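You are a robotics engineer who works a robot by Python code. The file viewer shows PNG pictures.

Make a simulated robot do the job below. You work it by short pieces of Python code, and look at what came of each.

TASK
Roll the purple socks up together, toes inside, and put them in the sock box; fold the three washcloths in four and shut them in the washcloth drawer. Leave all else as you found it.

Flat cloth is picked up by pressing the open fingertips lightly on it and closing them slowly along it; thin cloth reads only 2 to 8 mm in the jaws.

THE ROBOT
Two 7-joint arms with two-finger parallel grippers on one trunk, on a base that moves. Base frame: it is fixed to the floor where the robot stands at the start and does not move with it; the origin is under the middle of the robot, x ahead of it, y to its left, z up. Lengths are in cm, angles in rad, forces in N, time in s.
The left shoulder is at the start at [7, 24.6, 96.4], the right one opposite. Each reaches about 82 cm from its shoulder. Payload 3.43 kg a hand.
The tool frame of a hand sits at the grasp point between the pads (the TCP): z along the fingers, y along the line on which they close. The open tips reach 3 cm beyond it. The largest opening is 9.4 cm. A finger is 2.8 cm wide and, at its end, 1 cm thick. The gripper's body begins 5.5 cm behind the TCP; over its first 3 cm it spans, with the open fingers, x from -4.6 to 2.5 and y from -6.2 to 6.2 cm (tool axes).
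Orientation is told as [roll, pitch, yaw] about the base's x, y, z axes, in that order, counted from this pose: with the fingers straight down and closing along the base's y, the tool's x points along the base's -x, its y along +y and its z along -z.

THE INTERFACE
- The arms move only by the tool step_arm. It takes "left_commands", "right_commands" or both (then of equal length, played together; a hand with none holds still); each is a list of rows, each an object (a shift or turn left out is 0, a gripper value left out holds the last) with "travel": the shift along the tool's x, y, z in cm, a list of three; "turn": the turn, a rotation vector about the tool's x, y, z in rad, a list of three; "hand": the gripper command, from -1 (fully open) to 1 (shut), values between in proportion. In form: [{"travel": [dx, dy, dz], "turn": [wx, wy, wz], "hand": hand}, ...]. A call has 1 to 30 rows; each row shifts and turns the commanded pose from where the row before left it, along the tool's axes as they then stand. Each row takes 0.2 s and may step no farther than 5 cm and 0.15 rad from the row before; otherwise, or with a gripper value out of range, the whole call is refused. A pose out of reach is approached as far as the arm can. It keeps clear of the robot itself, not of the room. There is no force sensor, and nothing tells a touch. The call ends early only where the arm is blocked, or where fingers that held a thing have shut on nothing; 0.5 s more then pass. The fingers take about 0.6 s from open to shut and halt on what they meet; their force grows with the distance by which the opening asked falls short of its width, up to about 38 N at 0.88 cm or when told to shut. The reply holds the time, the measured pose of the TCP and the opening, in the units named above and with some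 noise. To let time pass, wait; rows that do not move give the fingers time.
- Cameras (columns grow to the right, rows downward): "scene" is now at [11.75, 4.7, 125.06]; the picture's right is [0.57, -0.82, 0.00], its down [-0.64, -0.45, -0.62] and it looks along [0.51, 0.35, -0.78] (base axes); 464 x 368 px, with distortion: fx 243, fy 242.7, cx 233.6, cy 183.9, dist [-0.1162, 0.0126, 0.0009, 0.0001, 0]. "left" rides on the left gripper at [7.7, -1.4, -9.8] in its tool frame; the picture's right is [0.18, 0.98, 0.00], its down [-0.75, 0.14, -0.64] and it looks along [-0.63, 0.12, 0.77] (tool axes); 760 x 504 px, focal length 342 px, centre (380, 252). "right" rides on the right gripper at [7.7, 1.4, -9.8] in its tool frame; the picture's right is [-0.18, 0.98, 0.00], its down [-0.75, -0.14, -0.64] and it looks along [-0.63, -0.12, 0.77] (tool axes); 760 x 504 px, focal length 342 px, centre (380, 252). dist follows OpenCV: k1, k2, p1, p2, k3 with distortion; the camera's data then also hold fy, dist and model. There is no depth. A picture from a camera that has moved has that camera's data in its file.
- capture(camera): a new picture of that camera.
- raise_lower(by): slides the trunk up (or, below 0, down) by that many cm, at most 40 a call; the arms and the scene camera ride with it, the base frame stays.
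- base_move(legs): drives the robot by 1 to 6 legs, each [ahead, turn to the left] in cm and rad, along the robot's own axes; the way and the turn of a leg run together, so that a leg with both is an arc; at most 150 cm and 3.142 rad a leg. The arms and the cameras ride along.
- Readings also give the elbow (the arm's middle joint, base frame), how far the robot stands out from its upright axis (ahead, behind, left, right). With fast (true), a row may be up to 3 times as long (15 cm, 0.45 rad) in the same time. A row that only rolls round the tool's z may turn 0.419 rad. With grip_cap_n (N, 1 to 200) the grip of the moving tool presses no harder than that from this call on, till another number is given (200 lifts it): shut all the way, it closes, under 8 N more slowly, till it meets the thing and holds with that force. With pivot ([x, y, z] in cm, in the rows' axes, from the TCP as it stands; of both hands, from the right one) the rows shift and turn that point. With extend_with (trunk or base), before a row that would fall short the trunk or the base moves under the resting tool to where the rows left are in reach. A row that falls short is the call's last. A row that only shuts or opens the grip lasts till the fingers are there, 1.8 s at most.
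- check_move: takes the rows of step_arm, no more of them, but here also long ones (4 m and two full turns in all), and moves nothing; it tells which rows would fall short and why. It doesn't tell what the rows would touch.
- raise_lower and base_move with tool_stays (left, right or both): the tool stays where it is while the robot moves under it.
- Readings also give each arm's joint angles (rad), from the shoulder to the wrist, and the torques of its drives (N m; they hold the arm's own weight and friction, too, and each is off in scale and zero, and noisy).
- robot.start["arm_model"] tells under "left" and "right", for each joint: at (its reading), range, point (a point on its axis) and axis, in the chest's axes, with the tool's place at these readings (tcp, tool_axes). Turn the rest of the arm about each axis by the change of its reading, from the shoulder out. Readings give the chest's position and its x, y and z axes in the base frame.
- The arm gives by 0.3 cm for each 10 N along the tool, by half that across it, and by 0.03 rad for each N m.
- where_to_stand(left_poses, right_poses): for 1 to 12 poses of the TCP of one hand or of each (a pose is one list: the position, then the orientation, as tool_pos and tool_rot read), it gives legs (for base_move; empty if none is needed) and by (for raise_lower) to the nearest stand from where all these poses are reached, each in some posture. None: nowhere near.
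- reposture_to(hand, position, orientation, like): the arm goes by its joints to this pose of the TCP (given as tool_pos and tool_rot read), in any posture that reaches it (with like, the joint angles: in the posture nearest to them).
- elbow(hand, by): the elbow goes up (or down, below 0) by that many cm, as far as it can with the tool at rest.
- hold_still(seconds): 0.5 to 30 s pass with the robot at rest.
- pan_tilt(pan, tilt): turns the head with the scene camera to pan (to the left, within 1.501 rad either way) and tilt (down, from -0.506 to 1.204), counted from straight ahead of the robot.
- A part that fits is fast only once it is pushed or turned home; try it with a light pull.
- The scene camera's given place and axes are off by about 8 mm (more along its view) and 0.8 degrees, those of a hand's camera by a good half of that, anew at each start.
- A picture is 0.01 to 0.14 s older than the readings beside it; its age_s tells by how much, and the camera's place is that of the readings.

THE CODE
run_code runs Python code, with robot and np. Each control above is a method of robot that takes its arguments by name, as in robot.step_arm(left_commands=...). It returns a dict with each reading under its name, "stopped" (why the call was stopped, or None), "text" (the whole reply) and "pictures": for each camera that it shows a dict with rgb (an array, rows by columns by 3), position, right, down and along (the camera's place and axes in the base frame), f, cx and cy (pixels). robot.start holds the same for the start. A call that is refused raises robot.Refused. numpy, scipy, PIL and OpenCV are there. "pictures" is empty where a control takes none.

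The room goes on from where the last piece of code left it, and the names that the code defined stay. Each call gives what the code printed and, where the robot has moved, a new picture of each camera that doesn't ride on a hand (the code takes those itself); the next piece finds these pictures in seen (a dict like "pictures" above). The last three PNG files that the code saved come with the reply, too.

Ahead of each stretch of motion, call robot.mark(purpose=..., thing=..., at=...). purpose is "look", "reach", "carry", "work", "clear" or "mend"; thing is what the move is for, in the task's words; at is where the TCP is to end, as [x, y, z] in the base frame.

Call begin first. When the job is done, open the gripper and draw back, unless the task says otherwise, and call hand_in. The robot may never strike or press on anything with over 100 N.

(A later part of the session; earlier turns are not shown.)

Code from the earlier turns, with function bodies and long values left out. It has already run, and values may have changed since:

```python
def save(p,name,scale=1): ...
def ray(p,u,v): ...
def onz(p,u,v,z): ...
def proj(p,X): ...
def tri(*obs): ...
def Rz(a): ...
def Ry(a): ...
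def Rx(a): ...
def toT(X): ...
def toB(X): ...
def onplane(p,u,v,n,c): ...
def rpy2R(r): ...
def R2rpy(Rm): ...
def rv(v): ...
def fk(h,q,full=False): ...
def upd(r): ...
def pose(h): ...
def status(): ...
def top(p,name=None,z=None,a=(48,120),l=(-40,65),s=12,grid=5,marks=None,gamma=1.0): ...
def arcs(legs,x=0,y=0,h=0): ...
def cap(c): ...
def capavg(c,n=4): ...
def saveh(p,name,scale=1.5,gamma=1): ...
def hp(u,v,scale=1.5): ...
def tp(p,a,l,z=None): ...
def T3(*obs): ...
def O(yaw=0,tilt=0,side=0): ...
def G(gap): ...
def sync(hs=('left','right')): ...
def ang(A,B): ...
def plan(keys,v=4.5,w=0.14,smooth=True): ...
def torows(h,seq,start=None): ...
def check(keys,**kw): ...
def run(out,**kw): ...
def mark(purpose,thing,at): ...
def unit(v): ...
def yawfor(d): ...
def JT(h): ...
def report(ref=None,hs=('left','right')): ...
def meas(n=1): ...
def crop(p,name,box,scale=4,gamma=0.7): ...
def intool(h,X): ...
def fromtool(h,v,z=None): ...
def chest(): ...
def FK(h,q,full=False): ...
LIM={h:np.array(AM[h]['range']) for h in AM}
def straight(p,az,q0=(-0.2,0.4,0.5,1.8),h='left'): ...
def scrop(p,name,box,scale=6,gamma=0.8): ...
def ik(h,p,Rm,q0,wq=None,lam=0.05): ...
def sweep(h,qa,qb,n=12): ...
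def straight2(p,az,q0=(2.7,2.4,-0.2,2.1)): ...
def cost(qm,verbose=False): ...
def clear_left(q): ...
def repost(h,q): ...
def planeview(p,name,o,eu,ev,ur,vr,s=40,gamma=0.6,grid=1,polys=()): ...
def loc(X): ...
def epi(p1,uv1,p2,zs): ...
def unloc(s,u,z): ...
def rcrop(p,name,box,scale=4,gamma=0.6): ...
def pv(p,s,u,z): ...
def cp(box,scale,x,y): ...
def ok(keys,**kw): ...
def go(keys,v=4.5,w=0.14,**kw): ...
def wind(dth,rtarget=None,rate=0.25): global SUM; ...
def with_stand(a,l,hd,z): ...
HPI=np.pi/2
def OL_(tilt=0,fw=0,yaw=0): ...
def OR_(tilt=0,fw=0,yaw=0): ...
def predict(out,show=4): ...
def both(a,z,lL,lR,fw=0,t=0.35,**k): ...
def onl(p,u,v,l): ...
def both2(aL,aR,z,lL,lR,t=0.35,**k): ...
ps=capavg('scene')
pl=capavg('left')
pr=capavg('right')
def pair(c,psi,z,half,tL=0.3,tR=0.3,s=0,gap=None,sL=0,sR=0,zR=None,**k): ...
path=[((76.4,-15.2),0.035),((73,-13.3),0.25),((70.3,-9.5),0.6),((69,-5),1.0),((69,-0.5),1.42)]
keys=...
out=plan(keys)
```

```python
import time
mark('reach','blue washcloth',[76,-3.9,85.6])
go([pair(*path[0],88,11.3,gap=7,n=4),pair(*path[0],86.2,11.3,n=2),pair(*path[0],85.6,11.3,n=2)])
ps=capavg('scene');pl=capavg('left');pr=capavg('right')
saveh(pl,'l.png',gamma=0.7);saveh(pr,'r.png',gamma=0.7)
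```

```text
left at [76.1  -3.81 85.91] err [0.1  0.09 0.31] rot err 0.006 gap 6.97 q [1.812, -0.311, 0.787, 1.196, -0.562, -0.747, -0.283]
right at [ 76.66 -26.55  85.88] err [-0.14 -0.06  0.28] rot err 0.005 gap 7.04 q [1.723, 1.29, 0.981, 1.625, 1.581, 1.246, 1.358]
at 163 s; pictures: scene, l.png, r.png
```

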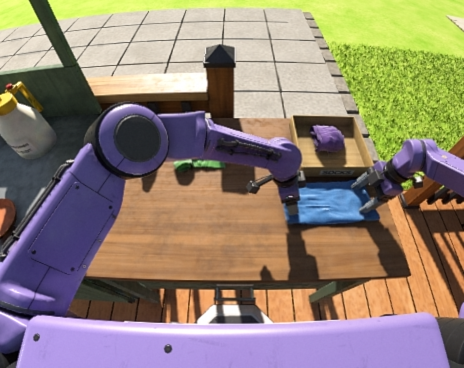

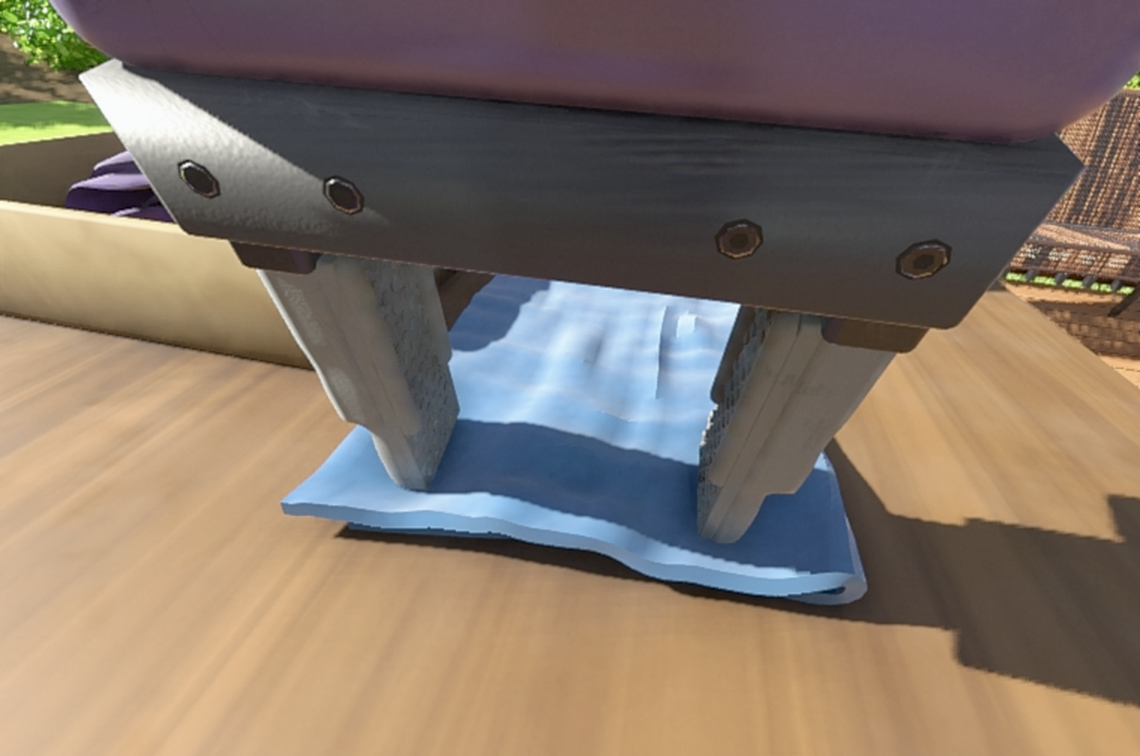

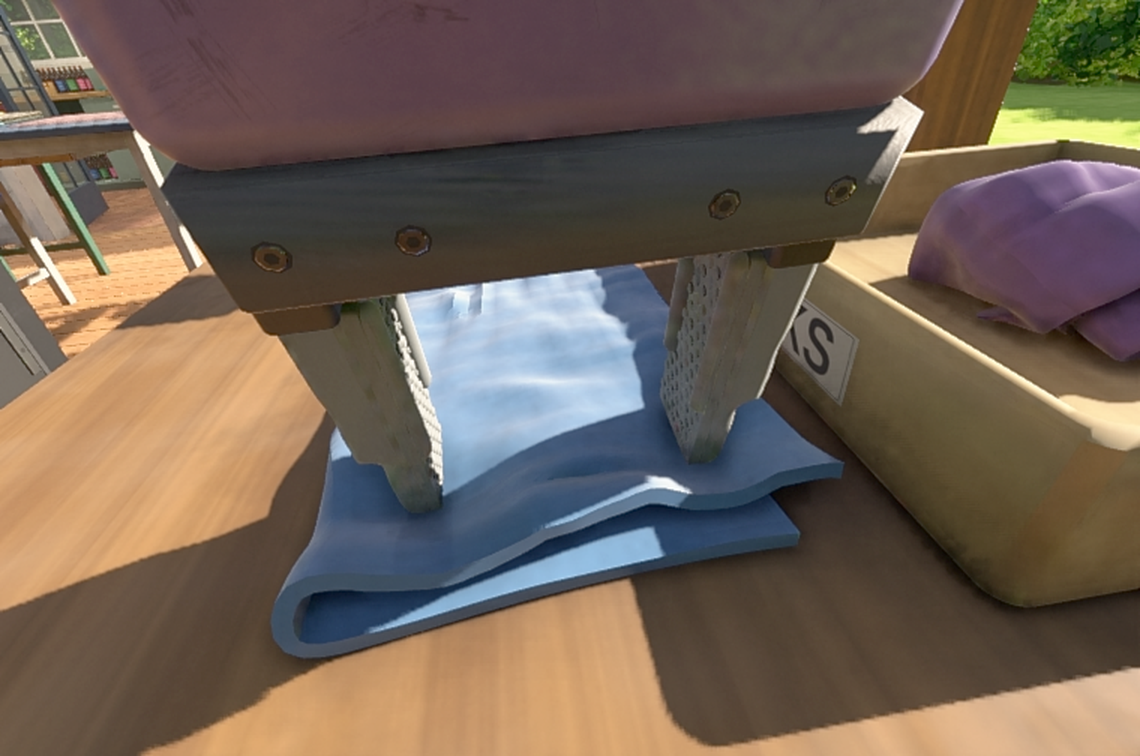

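```python
mark('work','blue washcloth',[64,-0.2,85.7])
go([pair(c,ps_,85.65,11.35,w=0.07,v=2.5) for c,ps_ in path[1:3]])
ps=capavg('scene');pl=capavg('left');pr=capavg('right')
top(ps,'s.png',a=(50,115),l=(-40,65),s=11)
saveh(pl,'l.png',gamma=0.7);saveh(pr,'r.png',gamma=0.7)
```

```text
left at [64.07 -0.07 85.9 ] err [0.18 0.06 0.25] rot err 0.006 gap 6.97 q [1.805, -0.115, 0.997, 1.808, -1.55, -0.894, 1.293]
right at [ 76.52 -18.97  85.89] err [-0.18 -0.1   0.24] rot err 0.008 gap 7.04 q [1.679, 1.098, 1.026, 1.648, 1.529, 1.365, 0.988]
at 166 s; pictures: scene, s.png, l.png, r.png
```

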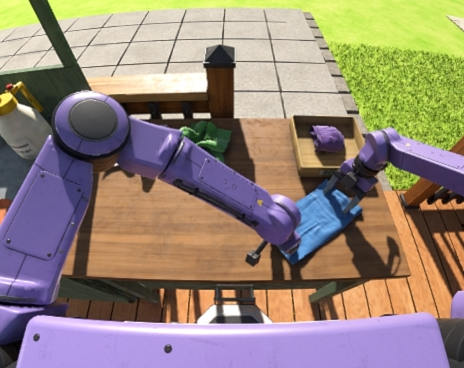

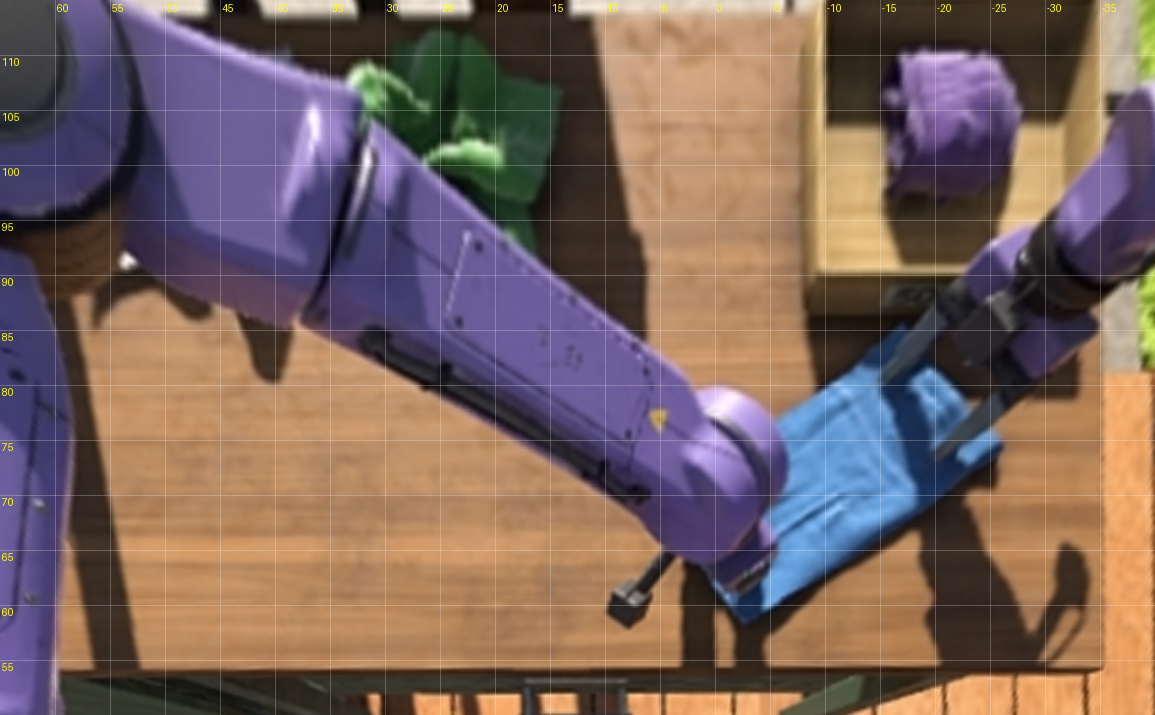

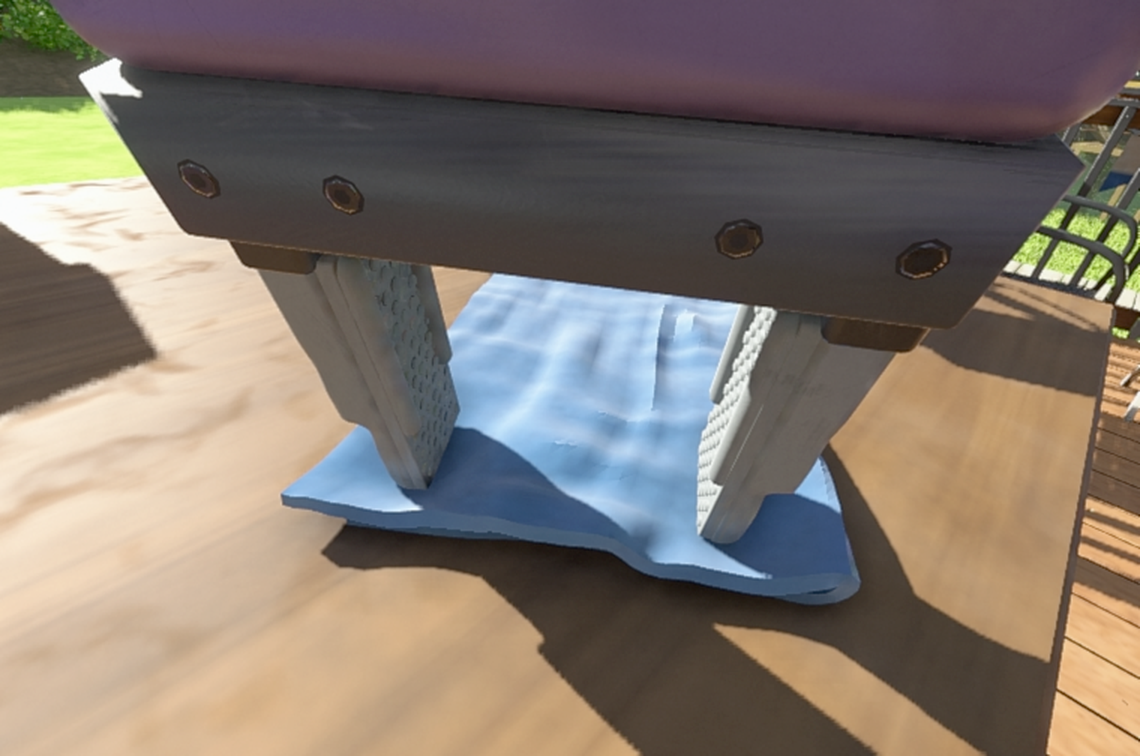

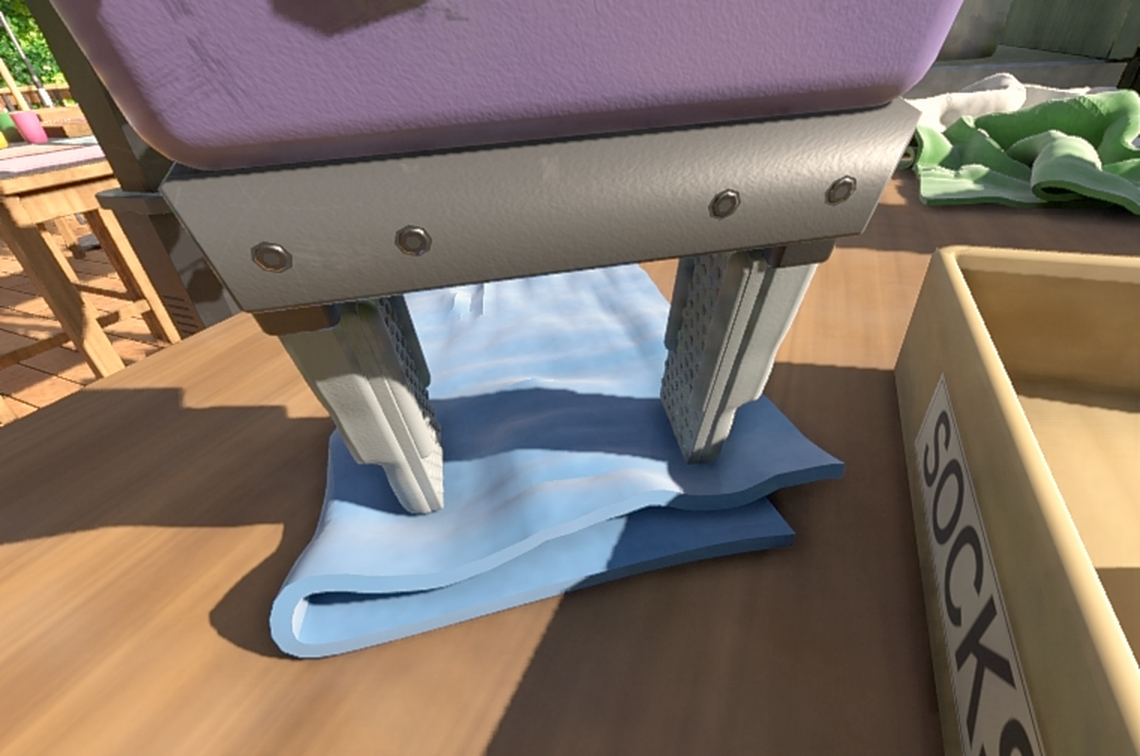

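```python
mark('work','blue washcloth',[57.8,0.7,85.7])
go([pair((69,-5.2),1.0,85.65,11.35,w=0.08,v=2.5),pair((69,-1.5),1.42,85.65,11.35,w=0.08,v=2.5)])
mark('clear','blue washcloth',[57.8,0.7,92])
go([pair((69,-1.5),1.42,92,11.35,n=3)])
ps=capavg('scene');pl=capavg('left');pr=capavg('right')
top(ps,'s.png',a=(50,115),l=(-40,65),s=11)
saveh(pl,'l.png',gamma=0.7);saveh(pr,'r.png',gamma=0.7)
```

```text
left at [57.82  0.34 85.87] err [0.04 0.13 0.22] rot err 0.007 gap 6.97 q [1.751, -0.269, 1.079, 1.866, -1.484, -1.34, 2.454]
right at [80.01 -3.25 85.94] err [-0.21 -0.05  0.29] rot err 0.004 gap 7.04 q [1.642, 0.527, 1.047, 1.401, 1.536, 1.527, 0.435]
left at [57.88  0.3  92.06] err [0.1  0.1  0.06] rot err 0.004 gap 6.97 q [1.88, -0.208, 1.206, 1.937, -1.323, -1.41, 2.429]
right at [80.05 -3.21 92.12] err [-0.17 -0.01  0.12] rot err 0.002 gap 7.04 q [1.77, 0.565, 1.059, 1.477, 1.552, 1.637, 0.417]
at 170 s; pictures: scene, s.png, l.png, r.png
```

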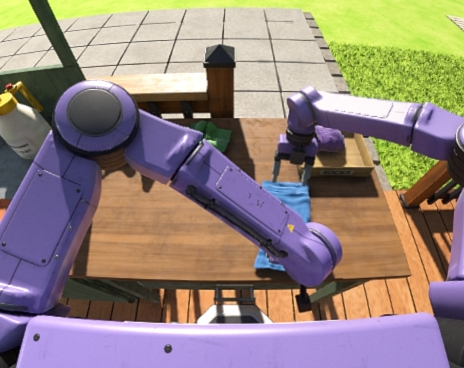

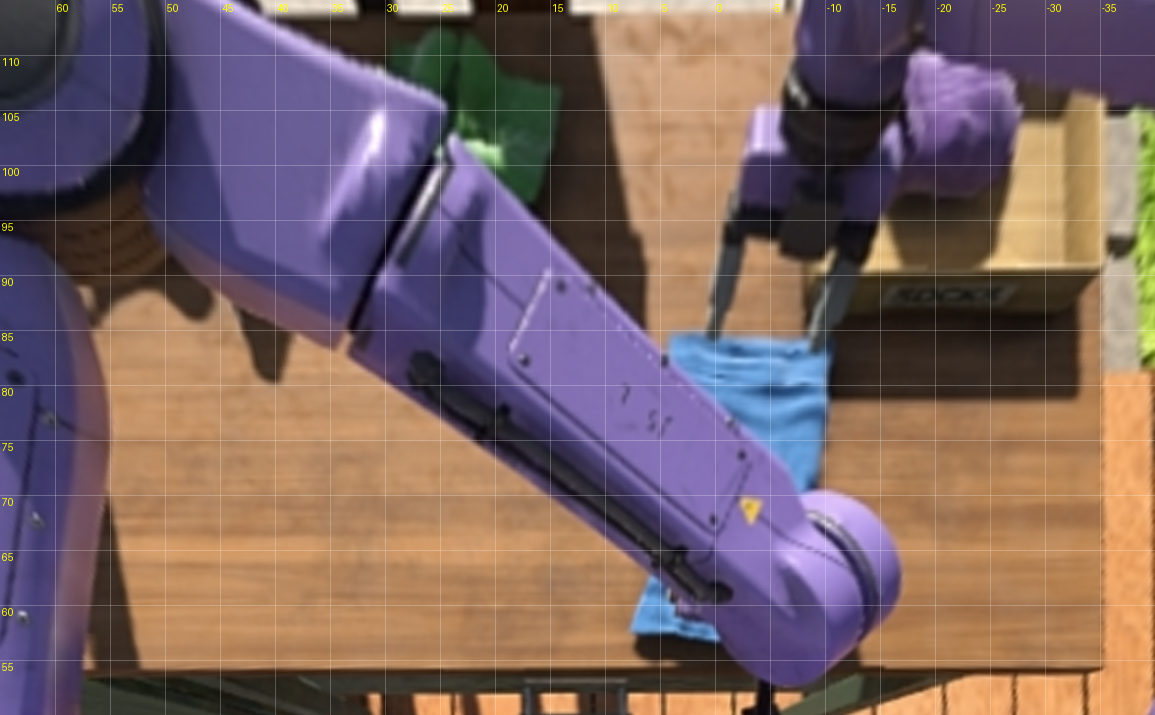

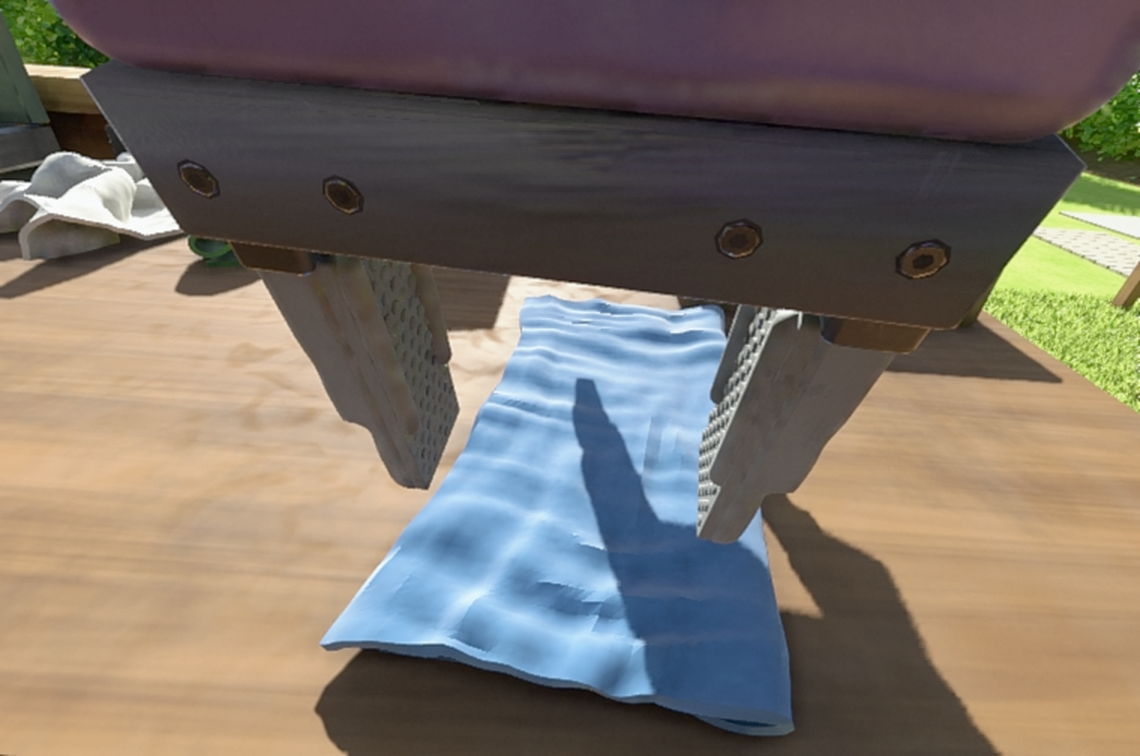

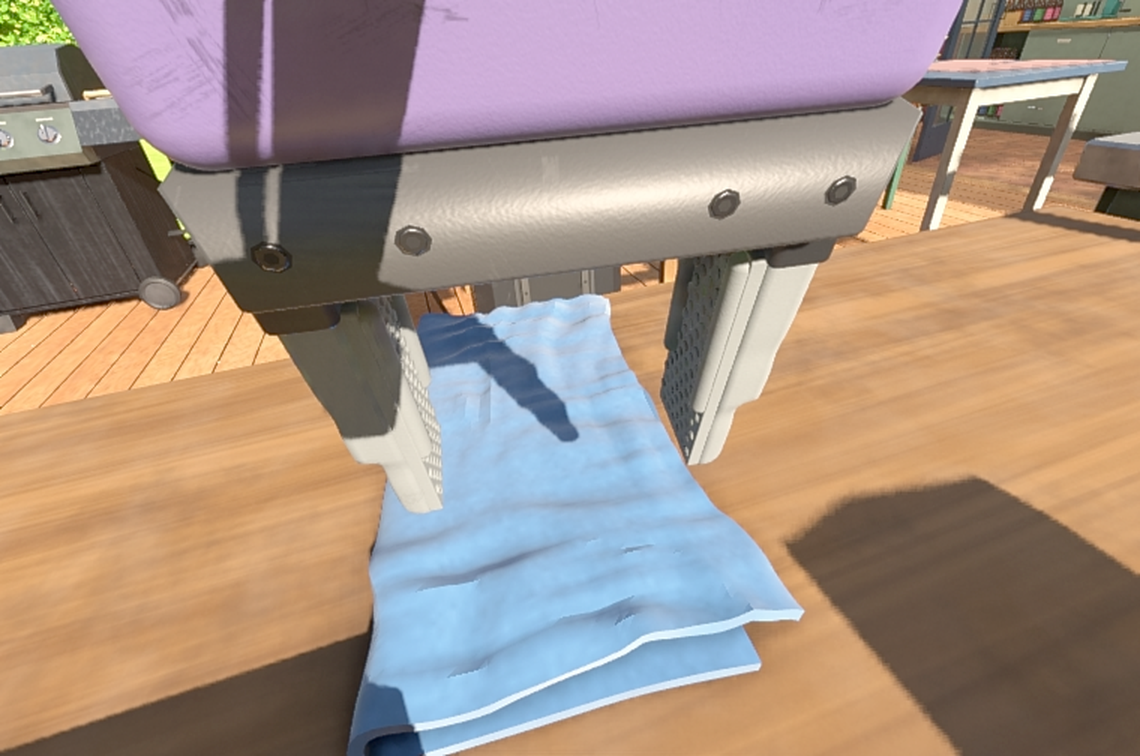

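```python
crop(pr,'r.png',(420,230,720,340),scale=6,gamma=0.6)
print(toT(pr['position']))
for nm,(u,v) in {'colL':(473,290),'rail1':(520,285),'rail2':(589,280),'colR':(620,278)}.items():
    o,d=ray(pr,*hp(u,v)); o=toT(o); d=toT(o*0+d)
    print(nm,[np.round(o+d*(a-o[0])/d[0],1) for a in (40,30,20,10)])
scrop(ps,'s.png',(170,270,300,330),scale=8)
top(pl,'l.png',z=82.7,a=(50,88),l=(-14,12),s=24,grid=1,gamma=0.7)
```

```text
[89.88 -6.14 99.21]
colL [array([40. , -0.9, 78.4]), array([30. ,  0.1, 74.2]), array([20. ,  1.2, 70. ]), array([10. ,  2.2, 65.9])]
rail1 [array([40.,  4., 78.]), array([30. ,  6.1, 73.7]), array([20. ,  8.1, 69.5]), array([10. , 10.1, 65.2])]
rail2 [array([40. , 11.8, 77.1]), array([30. , 15.4, 72.7]), array([20. , 18.9, 68.3]), array([10. , 22.5, 63.8])]
colR [array([40. , 15.5, 76.7]), array([30. , 19.8, 72.2]), array([20. , 24.1, 67.6]), array([10. , 28.5, 63.1])]
at 170 s; pictures: r.png, s.png, l.png
```

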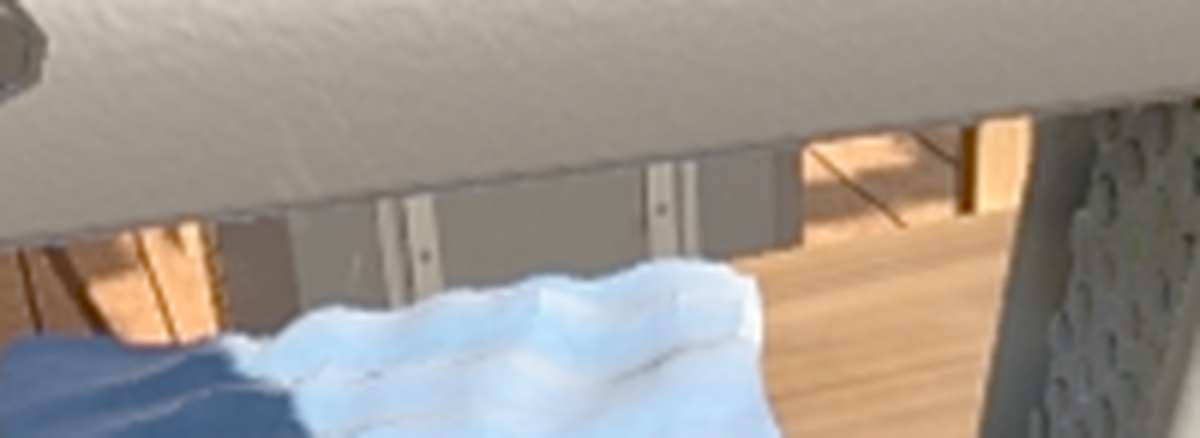

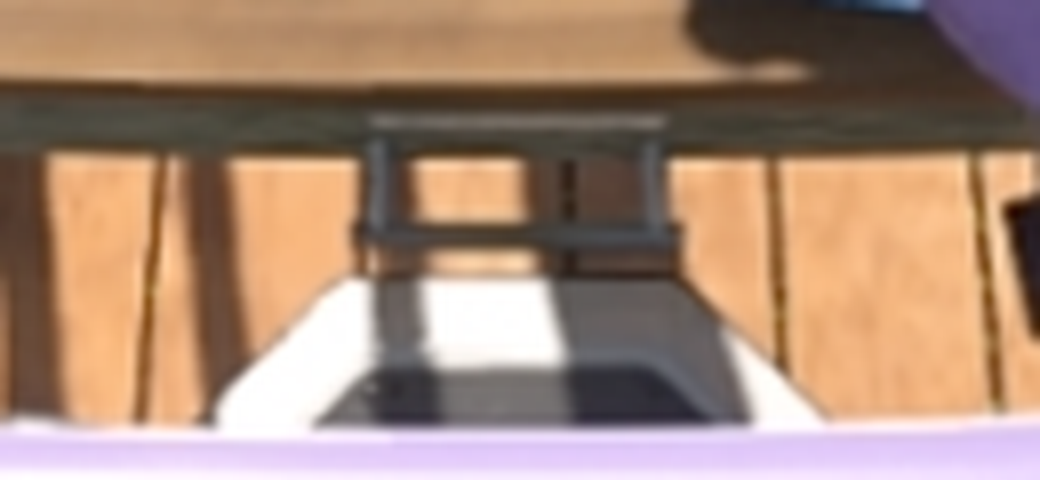

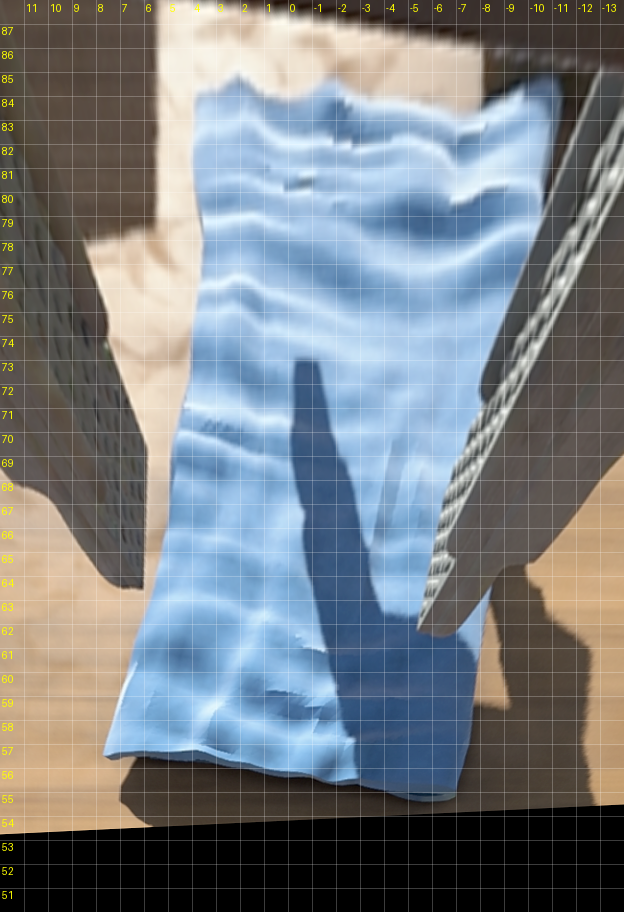

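```python
keys=[{'left':([68,16,97],OL_(0.3,0,0.8),5),'right':([84,3,96],OR_(0.3,0,0.8),5)},
      {'left':([85,34,95],OL_(0.3,0,0),4),'right':([88,12,93],OR_(0.3,0,0),4)}]
out=plan(keys); print(ok(out)); predict(out,2)
for g in ([91.9,15.7,85.3],[92,15.7,99]):
    print(ik('right',np.array(g),OR_(0.3),[1.6,0.6,1.05,1.0,1.6,1.2,1.9]))
```

```text
True
left 0 [59.82  3.36 93.  ] [ 1.88 -0.05  1.2   2.04 -1.38 -1.38  2.25] 0.0 elb [ 64.2   33.34 126.09]
left 2 [63.91  9.68 95.  ] [ 1.88  0.29  1.19  2.19 -1.45 -1.31  1.8 ] 0.0 elb [ 63.93  43.18 125.89]
left 4 [68. 16. 97.] [ 1.86  0.62  1.21  2.24 -1.39 -1.27  1.24] 0.0 elb [ 60.8   51.99 124.58]
left 6 [73.67 22.   96.33] [ 1.77  0.83  1.24  2.11 -1.27 -1.24  0.58] 0.0 elb [ 57.72  56.89 121.76]
left 8 [79.33 28.   95.67] [ 1.68  0.91  1.31  1.87 -1.08 -1.31 -0.02] 0.0 elb [ 56.36  58.5  119.85]
left 10 [85. 34. 95.] [ 1.6   0.87  1.39  1.55 -0.88 -1.46 -0.54] 0.0 elb [ 57.21  57.71 118.41]
right 0 [80.98 -1.96 92.8 ] [1.76 0.54 1.09 1.43 1.58 1.63 0.52] 0.0 elb [ 62.6  -24.5  121.91]
right 2 [82.49  0.52 94.4 ] [1.75 0.51 1.14 1.38 1.62 1.61 0.77] 0.0 elb [ 63.06 -23.5  121.88]
right 4 [84.  3. 96.] [1.75 0.47 1.18 1.33 1.64 1.58 1.03] 0.0 elb [ 63.49 -22.44 121.97]
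right 6 [85.33  6.   95.  ] [1.7  0.42 1.22 1.29 1.65 1.47 1.36] 0.0 elb [ 64.15 -20.95 120.9 ]
right 8 [86.67  9.   94.  ] [1.66 0.35 1.24 1.25 1.63 1.37 1.69] 0.0 elb [ 64.74 -19.17 119.99]
right 10 [88. 12. 93.] [1.63 0.27 1.25 1.19 1.6  1.28 2.02] 0.0 elb [ 65.25 -16.95 119.23]
(array([ 1.43, -0.06,  1.2 ,  0.6 ,  1.71,  1.27,  1.77]), 0.0004019596023191886)
(array([1.7 , 0.04, 1.23, 0.82, 1.72, 1.45, 1.83]), 0.00019193851303647705)
at 170 s; pictures: scene
```

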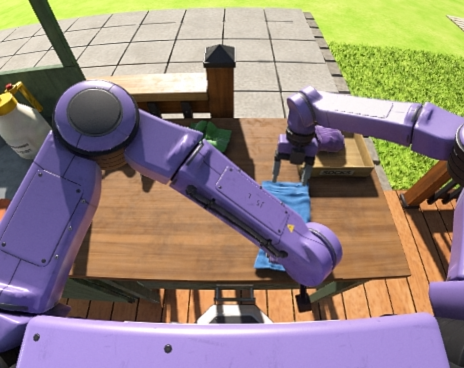

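```python
mark('reach','green washcloth',[85,34,95])
go(keys)
ps=capavg('scene');pl=capavg('left');pr=capavg('right')
top(ps,'s.png',a=(50,115),l=(-40,65),s=11)
saveh(pl,'l.png',gamma=0.7);saveh(pr,'r.png',gamma=0.7)
```

```text
left at [85.09 34.04 95.09] err [0.09 0.04 0.09] rot err 0.004 gap 3.96 q [1.618, 0.866, 1.361, 1.538, -0.864, -1.447, -0.557]
right at [87.85 11.93 93.15] err [-0.15 -0.07  0.15] rot err 0.004 gap 3.98 q [1.632, 0.283, 1.253, 1.203, 1.597, 1.278, 2.03]
at 173 s; pictures: scene, s.png, l.png, r.png
```

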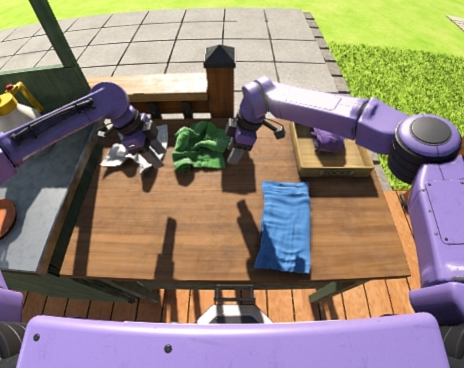

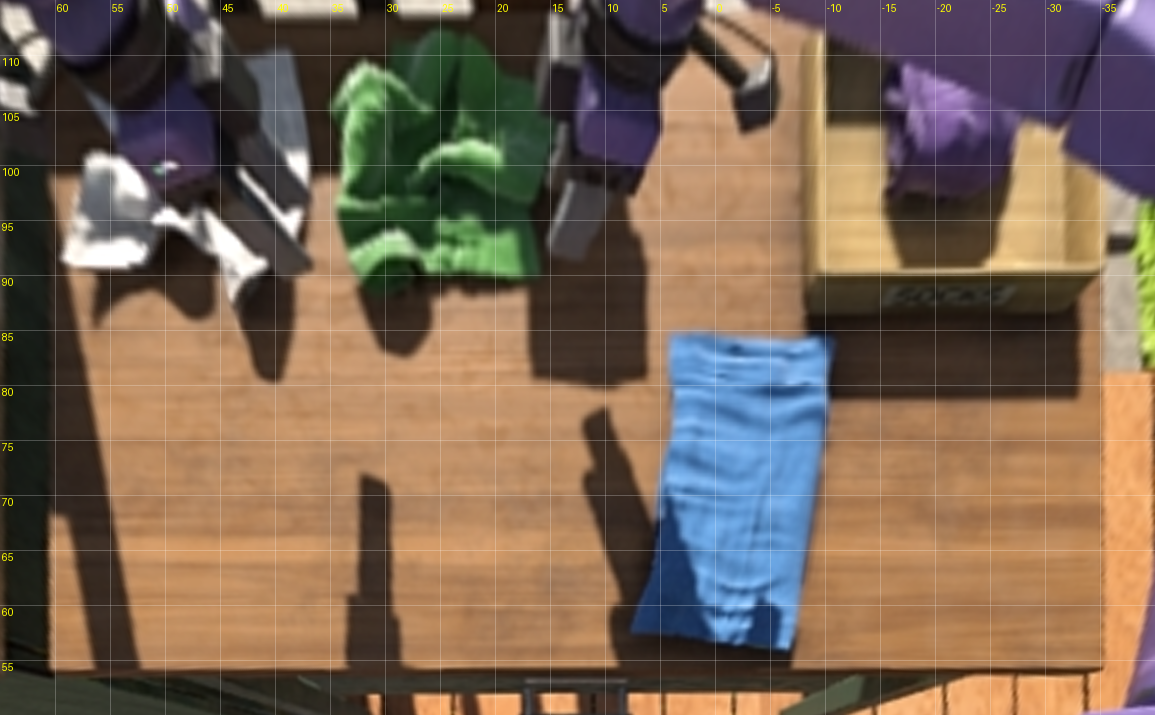

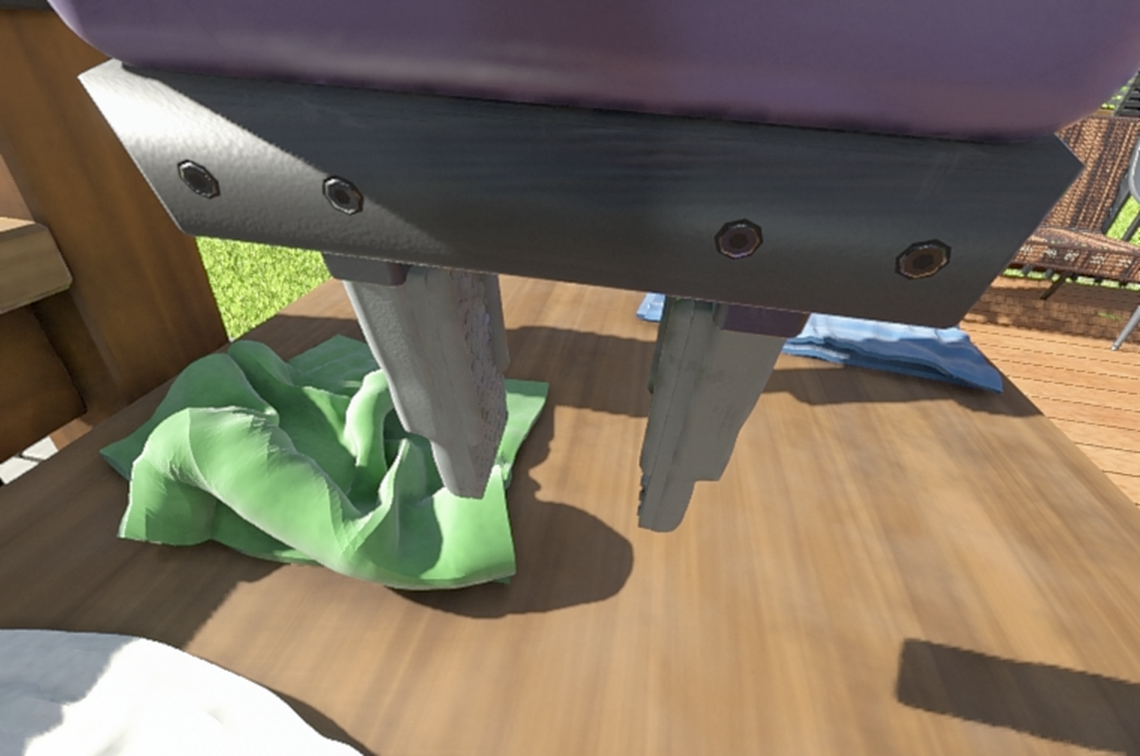

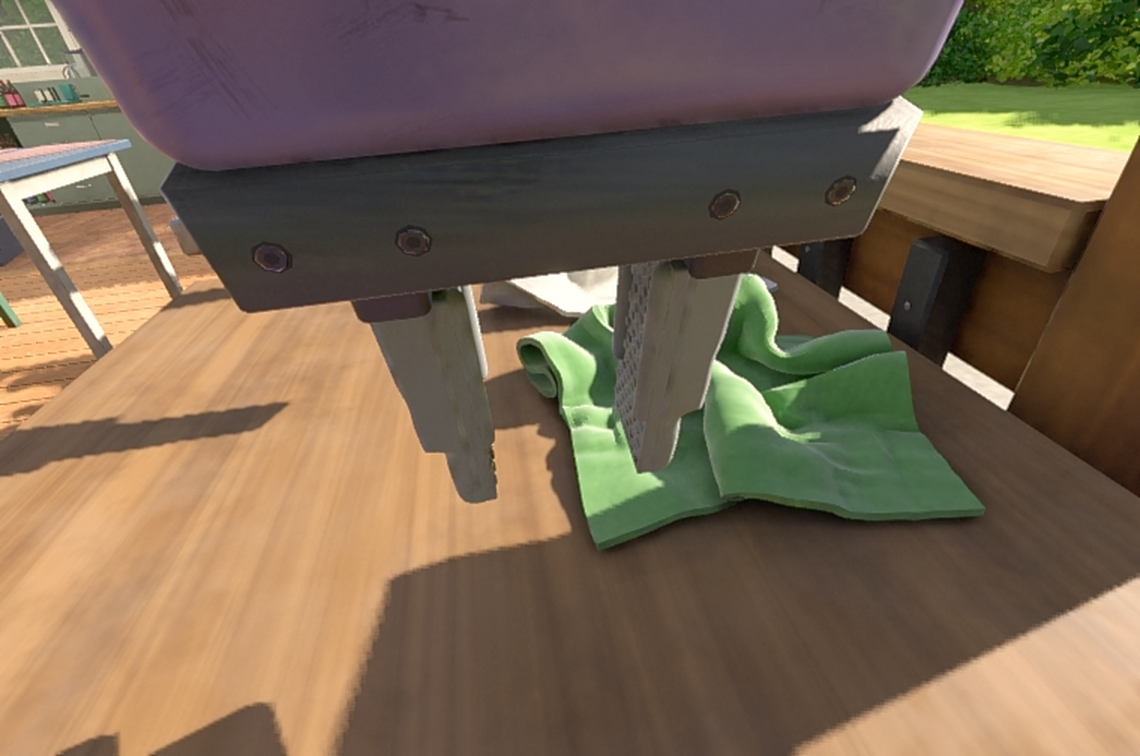

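```python
pl=capavg('left',8);pr=capavg('right',8);ps=capavg('scene',8)
crop(pr,'r.png',(490,290,670,440),scale=9,gamma=0.55)
crop(pl,'l.png',(300,400,580,630),scale=6,gamma=0.7)
scrop(ps,'s.png',(160,110,240,180),scale=13,gamma=0.6)
print('NR',toT(onz(pr,*hp(599,546),82.2)),toT(onz(pl,*hp(548,383),82.3)))
print('cam',toT(pl['position']),toT(pr['position']))
```

```text
NR [89.15 15.81 82.2 ] [89.47 14.89 82.3 ]
cam [ 83.72  44.18 102.23] [ 86.35   1.7  100.18]
at 173 s; pictures: r.png, l.png, s.png
```

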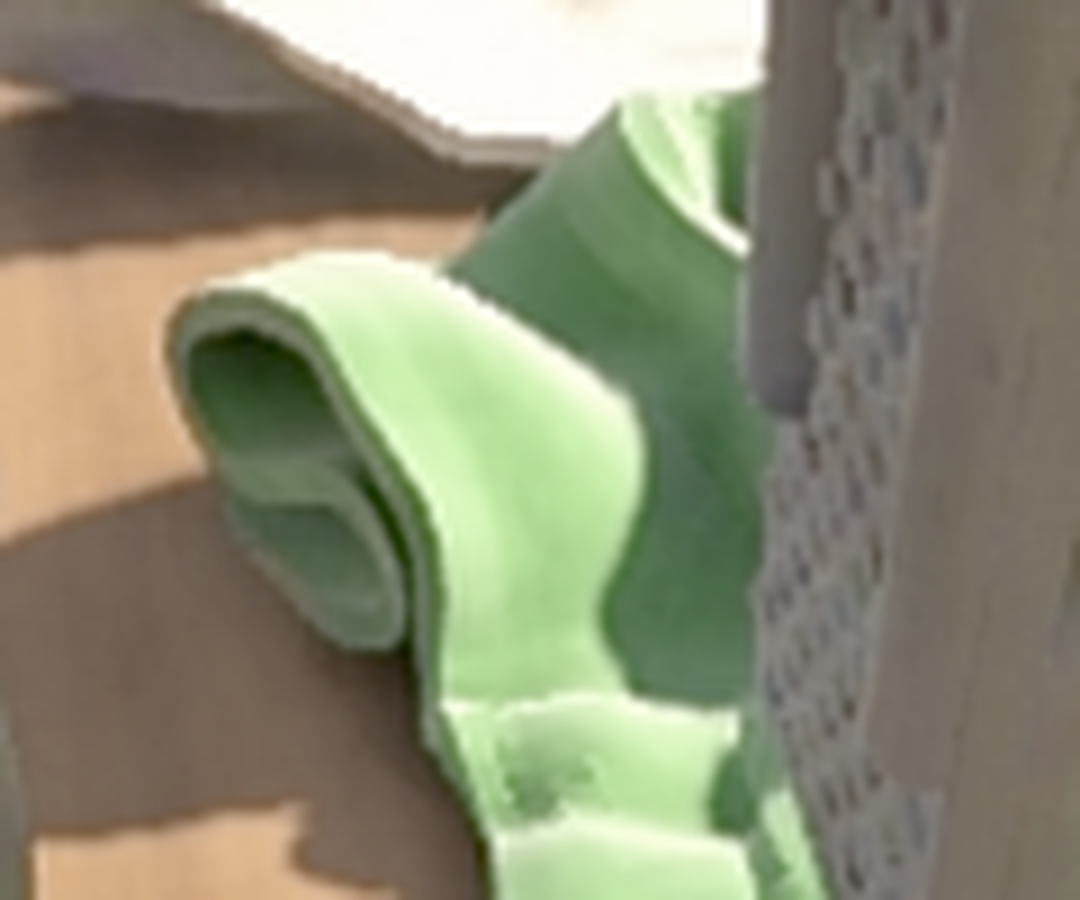

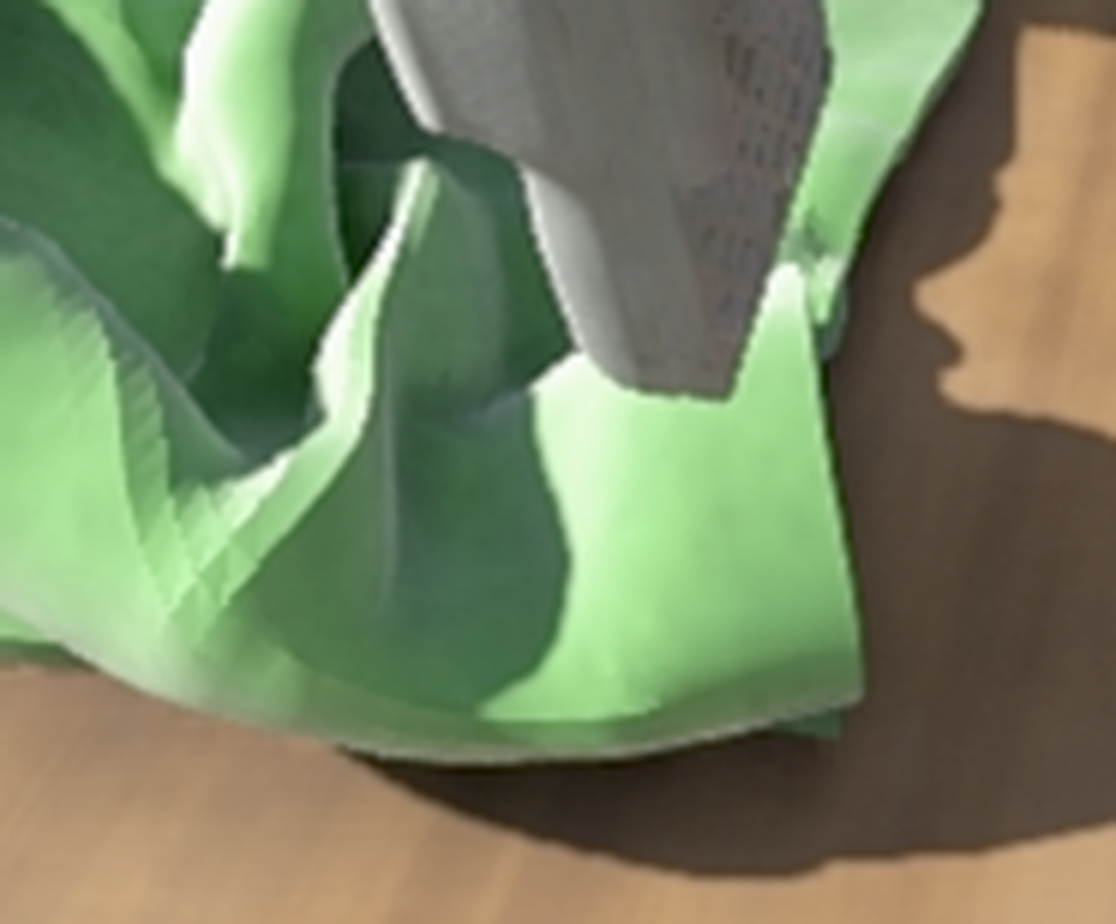

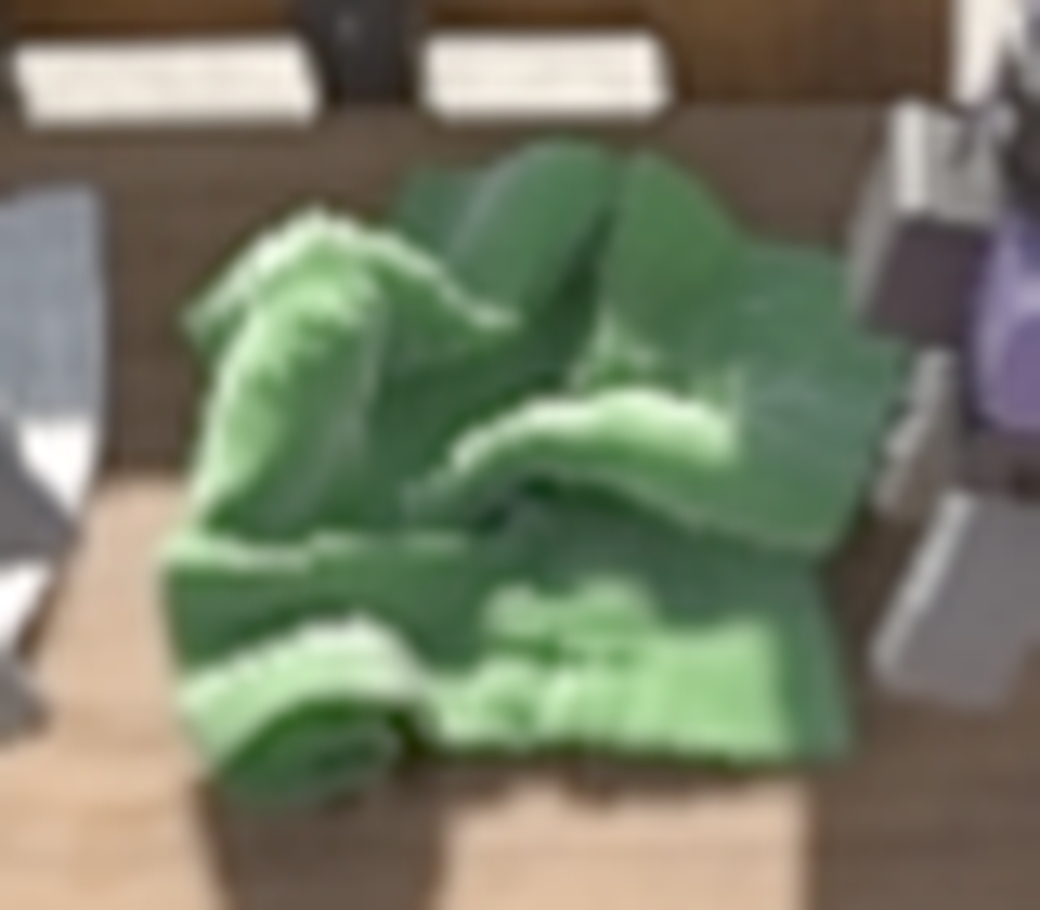

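```python
print('NR',T3((pr,*hp(598,543)),(pl,*hp(548,383))))
print('FR',T3((pr,*hp(984,511)),(pl,*hp(336,336))))
top(pr,'r.png',z=82.4,a=(84,112),l=(8,36),s=32,grid=1,gamma=0.6)
keys=[{'left':([88,26,94],OL_(0.3,0,0.8),3),'right':([85,2,96],OR_(0.3,0,0.4),3)},
      {'left':([90,17.4,89],OL_(0.3,0,HPI),3),'right':([83,-3,97],OR_(0.3,0,0.7),3)},
      {'left':([90.2,17.4,85.3],None,3)},
      {'left':([72,28,87],OL_(0.3,0,0.7),3)}]
out=plan(keys); print(ok(out)); predict(out,3)
```

```text
NR (array([89.2 , 15.57, 82.74]), [0.14, 0.14])
FR (array([105.79,  13.81,  82.7 ]), [0.31, 0.31])
True
left 0 [85.5  32.67 94.83] [ 1.63  0.85  1.34  1.56 -0.92 -1.38 -0.41] 0.0 elb [ 57.69  57.15 119.07]
left 3 [87.   28.67 94.33] [ 1.67  0.75  1.27  1.58 -1.08 -1.23  0.08] 0.0 elb [ 59.47  54.99 120.01]
left 6 [88.33 24.57 93.17] [ 1.71  0.59  1.18  1.55 -1.22 -1.15  0.62] 0.0 elb [ 61.78  51.32 121.02]
left 9 [89.33 20.27 90.67] [ 1.71  0.39  1.1   1.44 -1.3  -1.13  1.14] 0.0 elb [ 64.09  45.86 121.11]
left 12 [90.2 17.4 85.3] [ 1.62  0.19  1.03  1.24 -1.34 -1.1   1.43] 0.0 elb [ 65.31  40.53 118.33]
left 15 [82.4  21.94 86.03] [ 1.72  0.51  0.99  1.72 -1.53 -1.    1.21] 0.0 elb [ 62.77  49.42 120.71]
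left 18 [74.6  26.49 86.76] [ 1.78  0.81  0.92  2.06 -1.62 -0.94  0.84] 0.0 elb [ 57.88  56.76 121.31]
left 19 [72. 28. 87.] [ 1.8   0.91  0.89  2.15 -1.62 -0.94  0.69] 0.0 elb [ 55.72  58.92 121.23]
right 0 [87.5  10.33 93.5 ] [1.64 0.33 1.25 1.23 1.61 1.3  1.94] 0.0 elb [ 64.91 -18.43 119.63]
right 3 [86.    5.33 95.  ] [1.69 0.47 1.23 1.35 1.63 1.38 1.67] 0.0 elb [ 63.62 -22.41 120.84]
right 6 [84.67  1.17 96.17] [1.74 0.57 1.21 1.42 1.63 1.47 1.41] 0.0 elb [ 62.26 -25.19 121.79]
right 9 [83.67 -1.33 96.67] [1.77 0.63 1.18 1.45 1.63 1.53 1.21] 0.0 elb [ 61.42 -26.57 122.34]
right 12 [83. -3. 97.] [1.79 0.66 1.16 1.47 1.62 1.57 1.08] 0.0 elb [ 60.84 -27.42 122.72]
right 15 [83. -3. 97.] [1.79 0.66 1.16 1.47 1.62 1.57 1.08] 0.0 elb [ 60.84 -27.42 122.72]
right 18 [83. -3. 97.] [1.79 0.66 1.16 1.47 1.62 1.57 1.08] 0.0 elb [ 60.84 -27.42 122.72]
right 19 [83. -3. 97.] [1.79 0.66 1.16 1.47 1.62 1.57 1.08] 0.0 elb [ 60.84 -27.42 122.72]
at 173 s; pictures: scene, r.png
```

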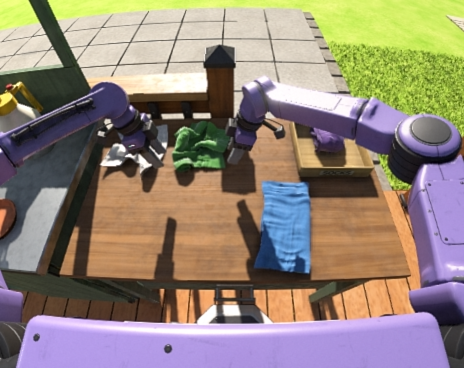

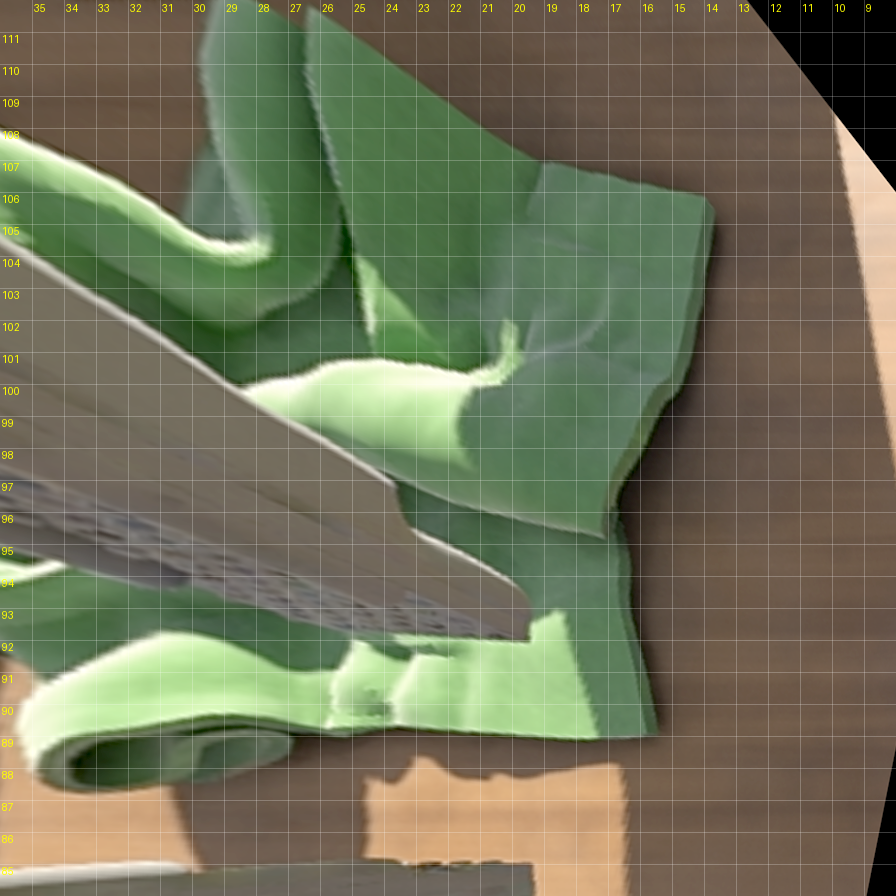

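```python
mark('reach','green washcloth',[90.3,17.9,85.3])
go([{'left':([88,26,94],OL_(0.3,0,0.8),3.2),'right':([85,2,96],OR_(0.3,0,0.4),3.2)},
    {'left':([90.2,17.9,87.6],OL_(0.3,0,HPI+0.08),3.2),'right':([83,-2,96],OR_(0.3,0,0.7),3.2)}])
ps=capavg('scene');pl=capavg('left');pr=capavg('right')
saveh(pl,'l.png',gamma=0.7)
top(pl,'t.png',z=82.4,a=(84,100),l=(10,28),s=45,grid=1,gamma=0.6)
```

```text
left at [90.28 17.97 87.7 ] err [0.08 0.07 0.1 ] rot err 0.005 gap 3.36 q [1.672, 0.213, 1.038, 1.281, -1.309, -1.162, 1.534]
right at [82.84 -2.11 96.07] err [-0.16 -0.11  0.07] rot err 0.007 gap 3.22 q [1.773, 0.649, 1.169, 1.475, 1.623, 1.545, 1.107]
at 176 s; pictures: scene, l.png, t.png
```

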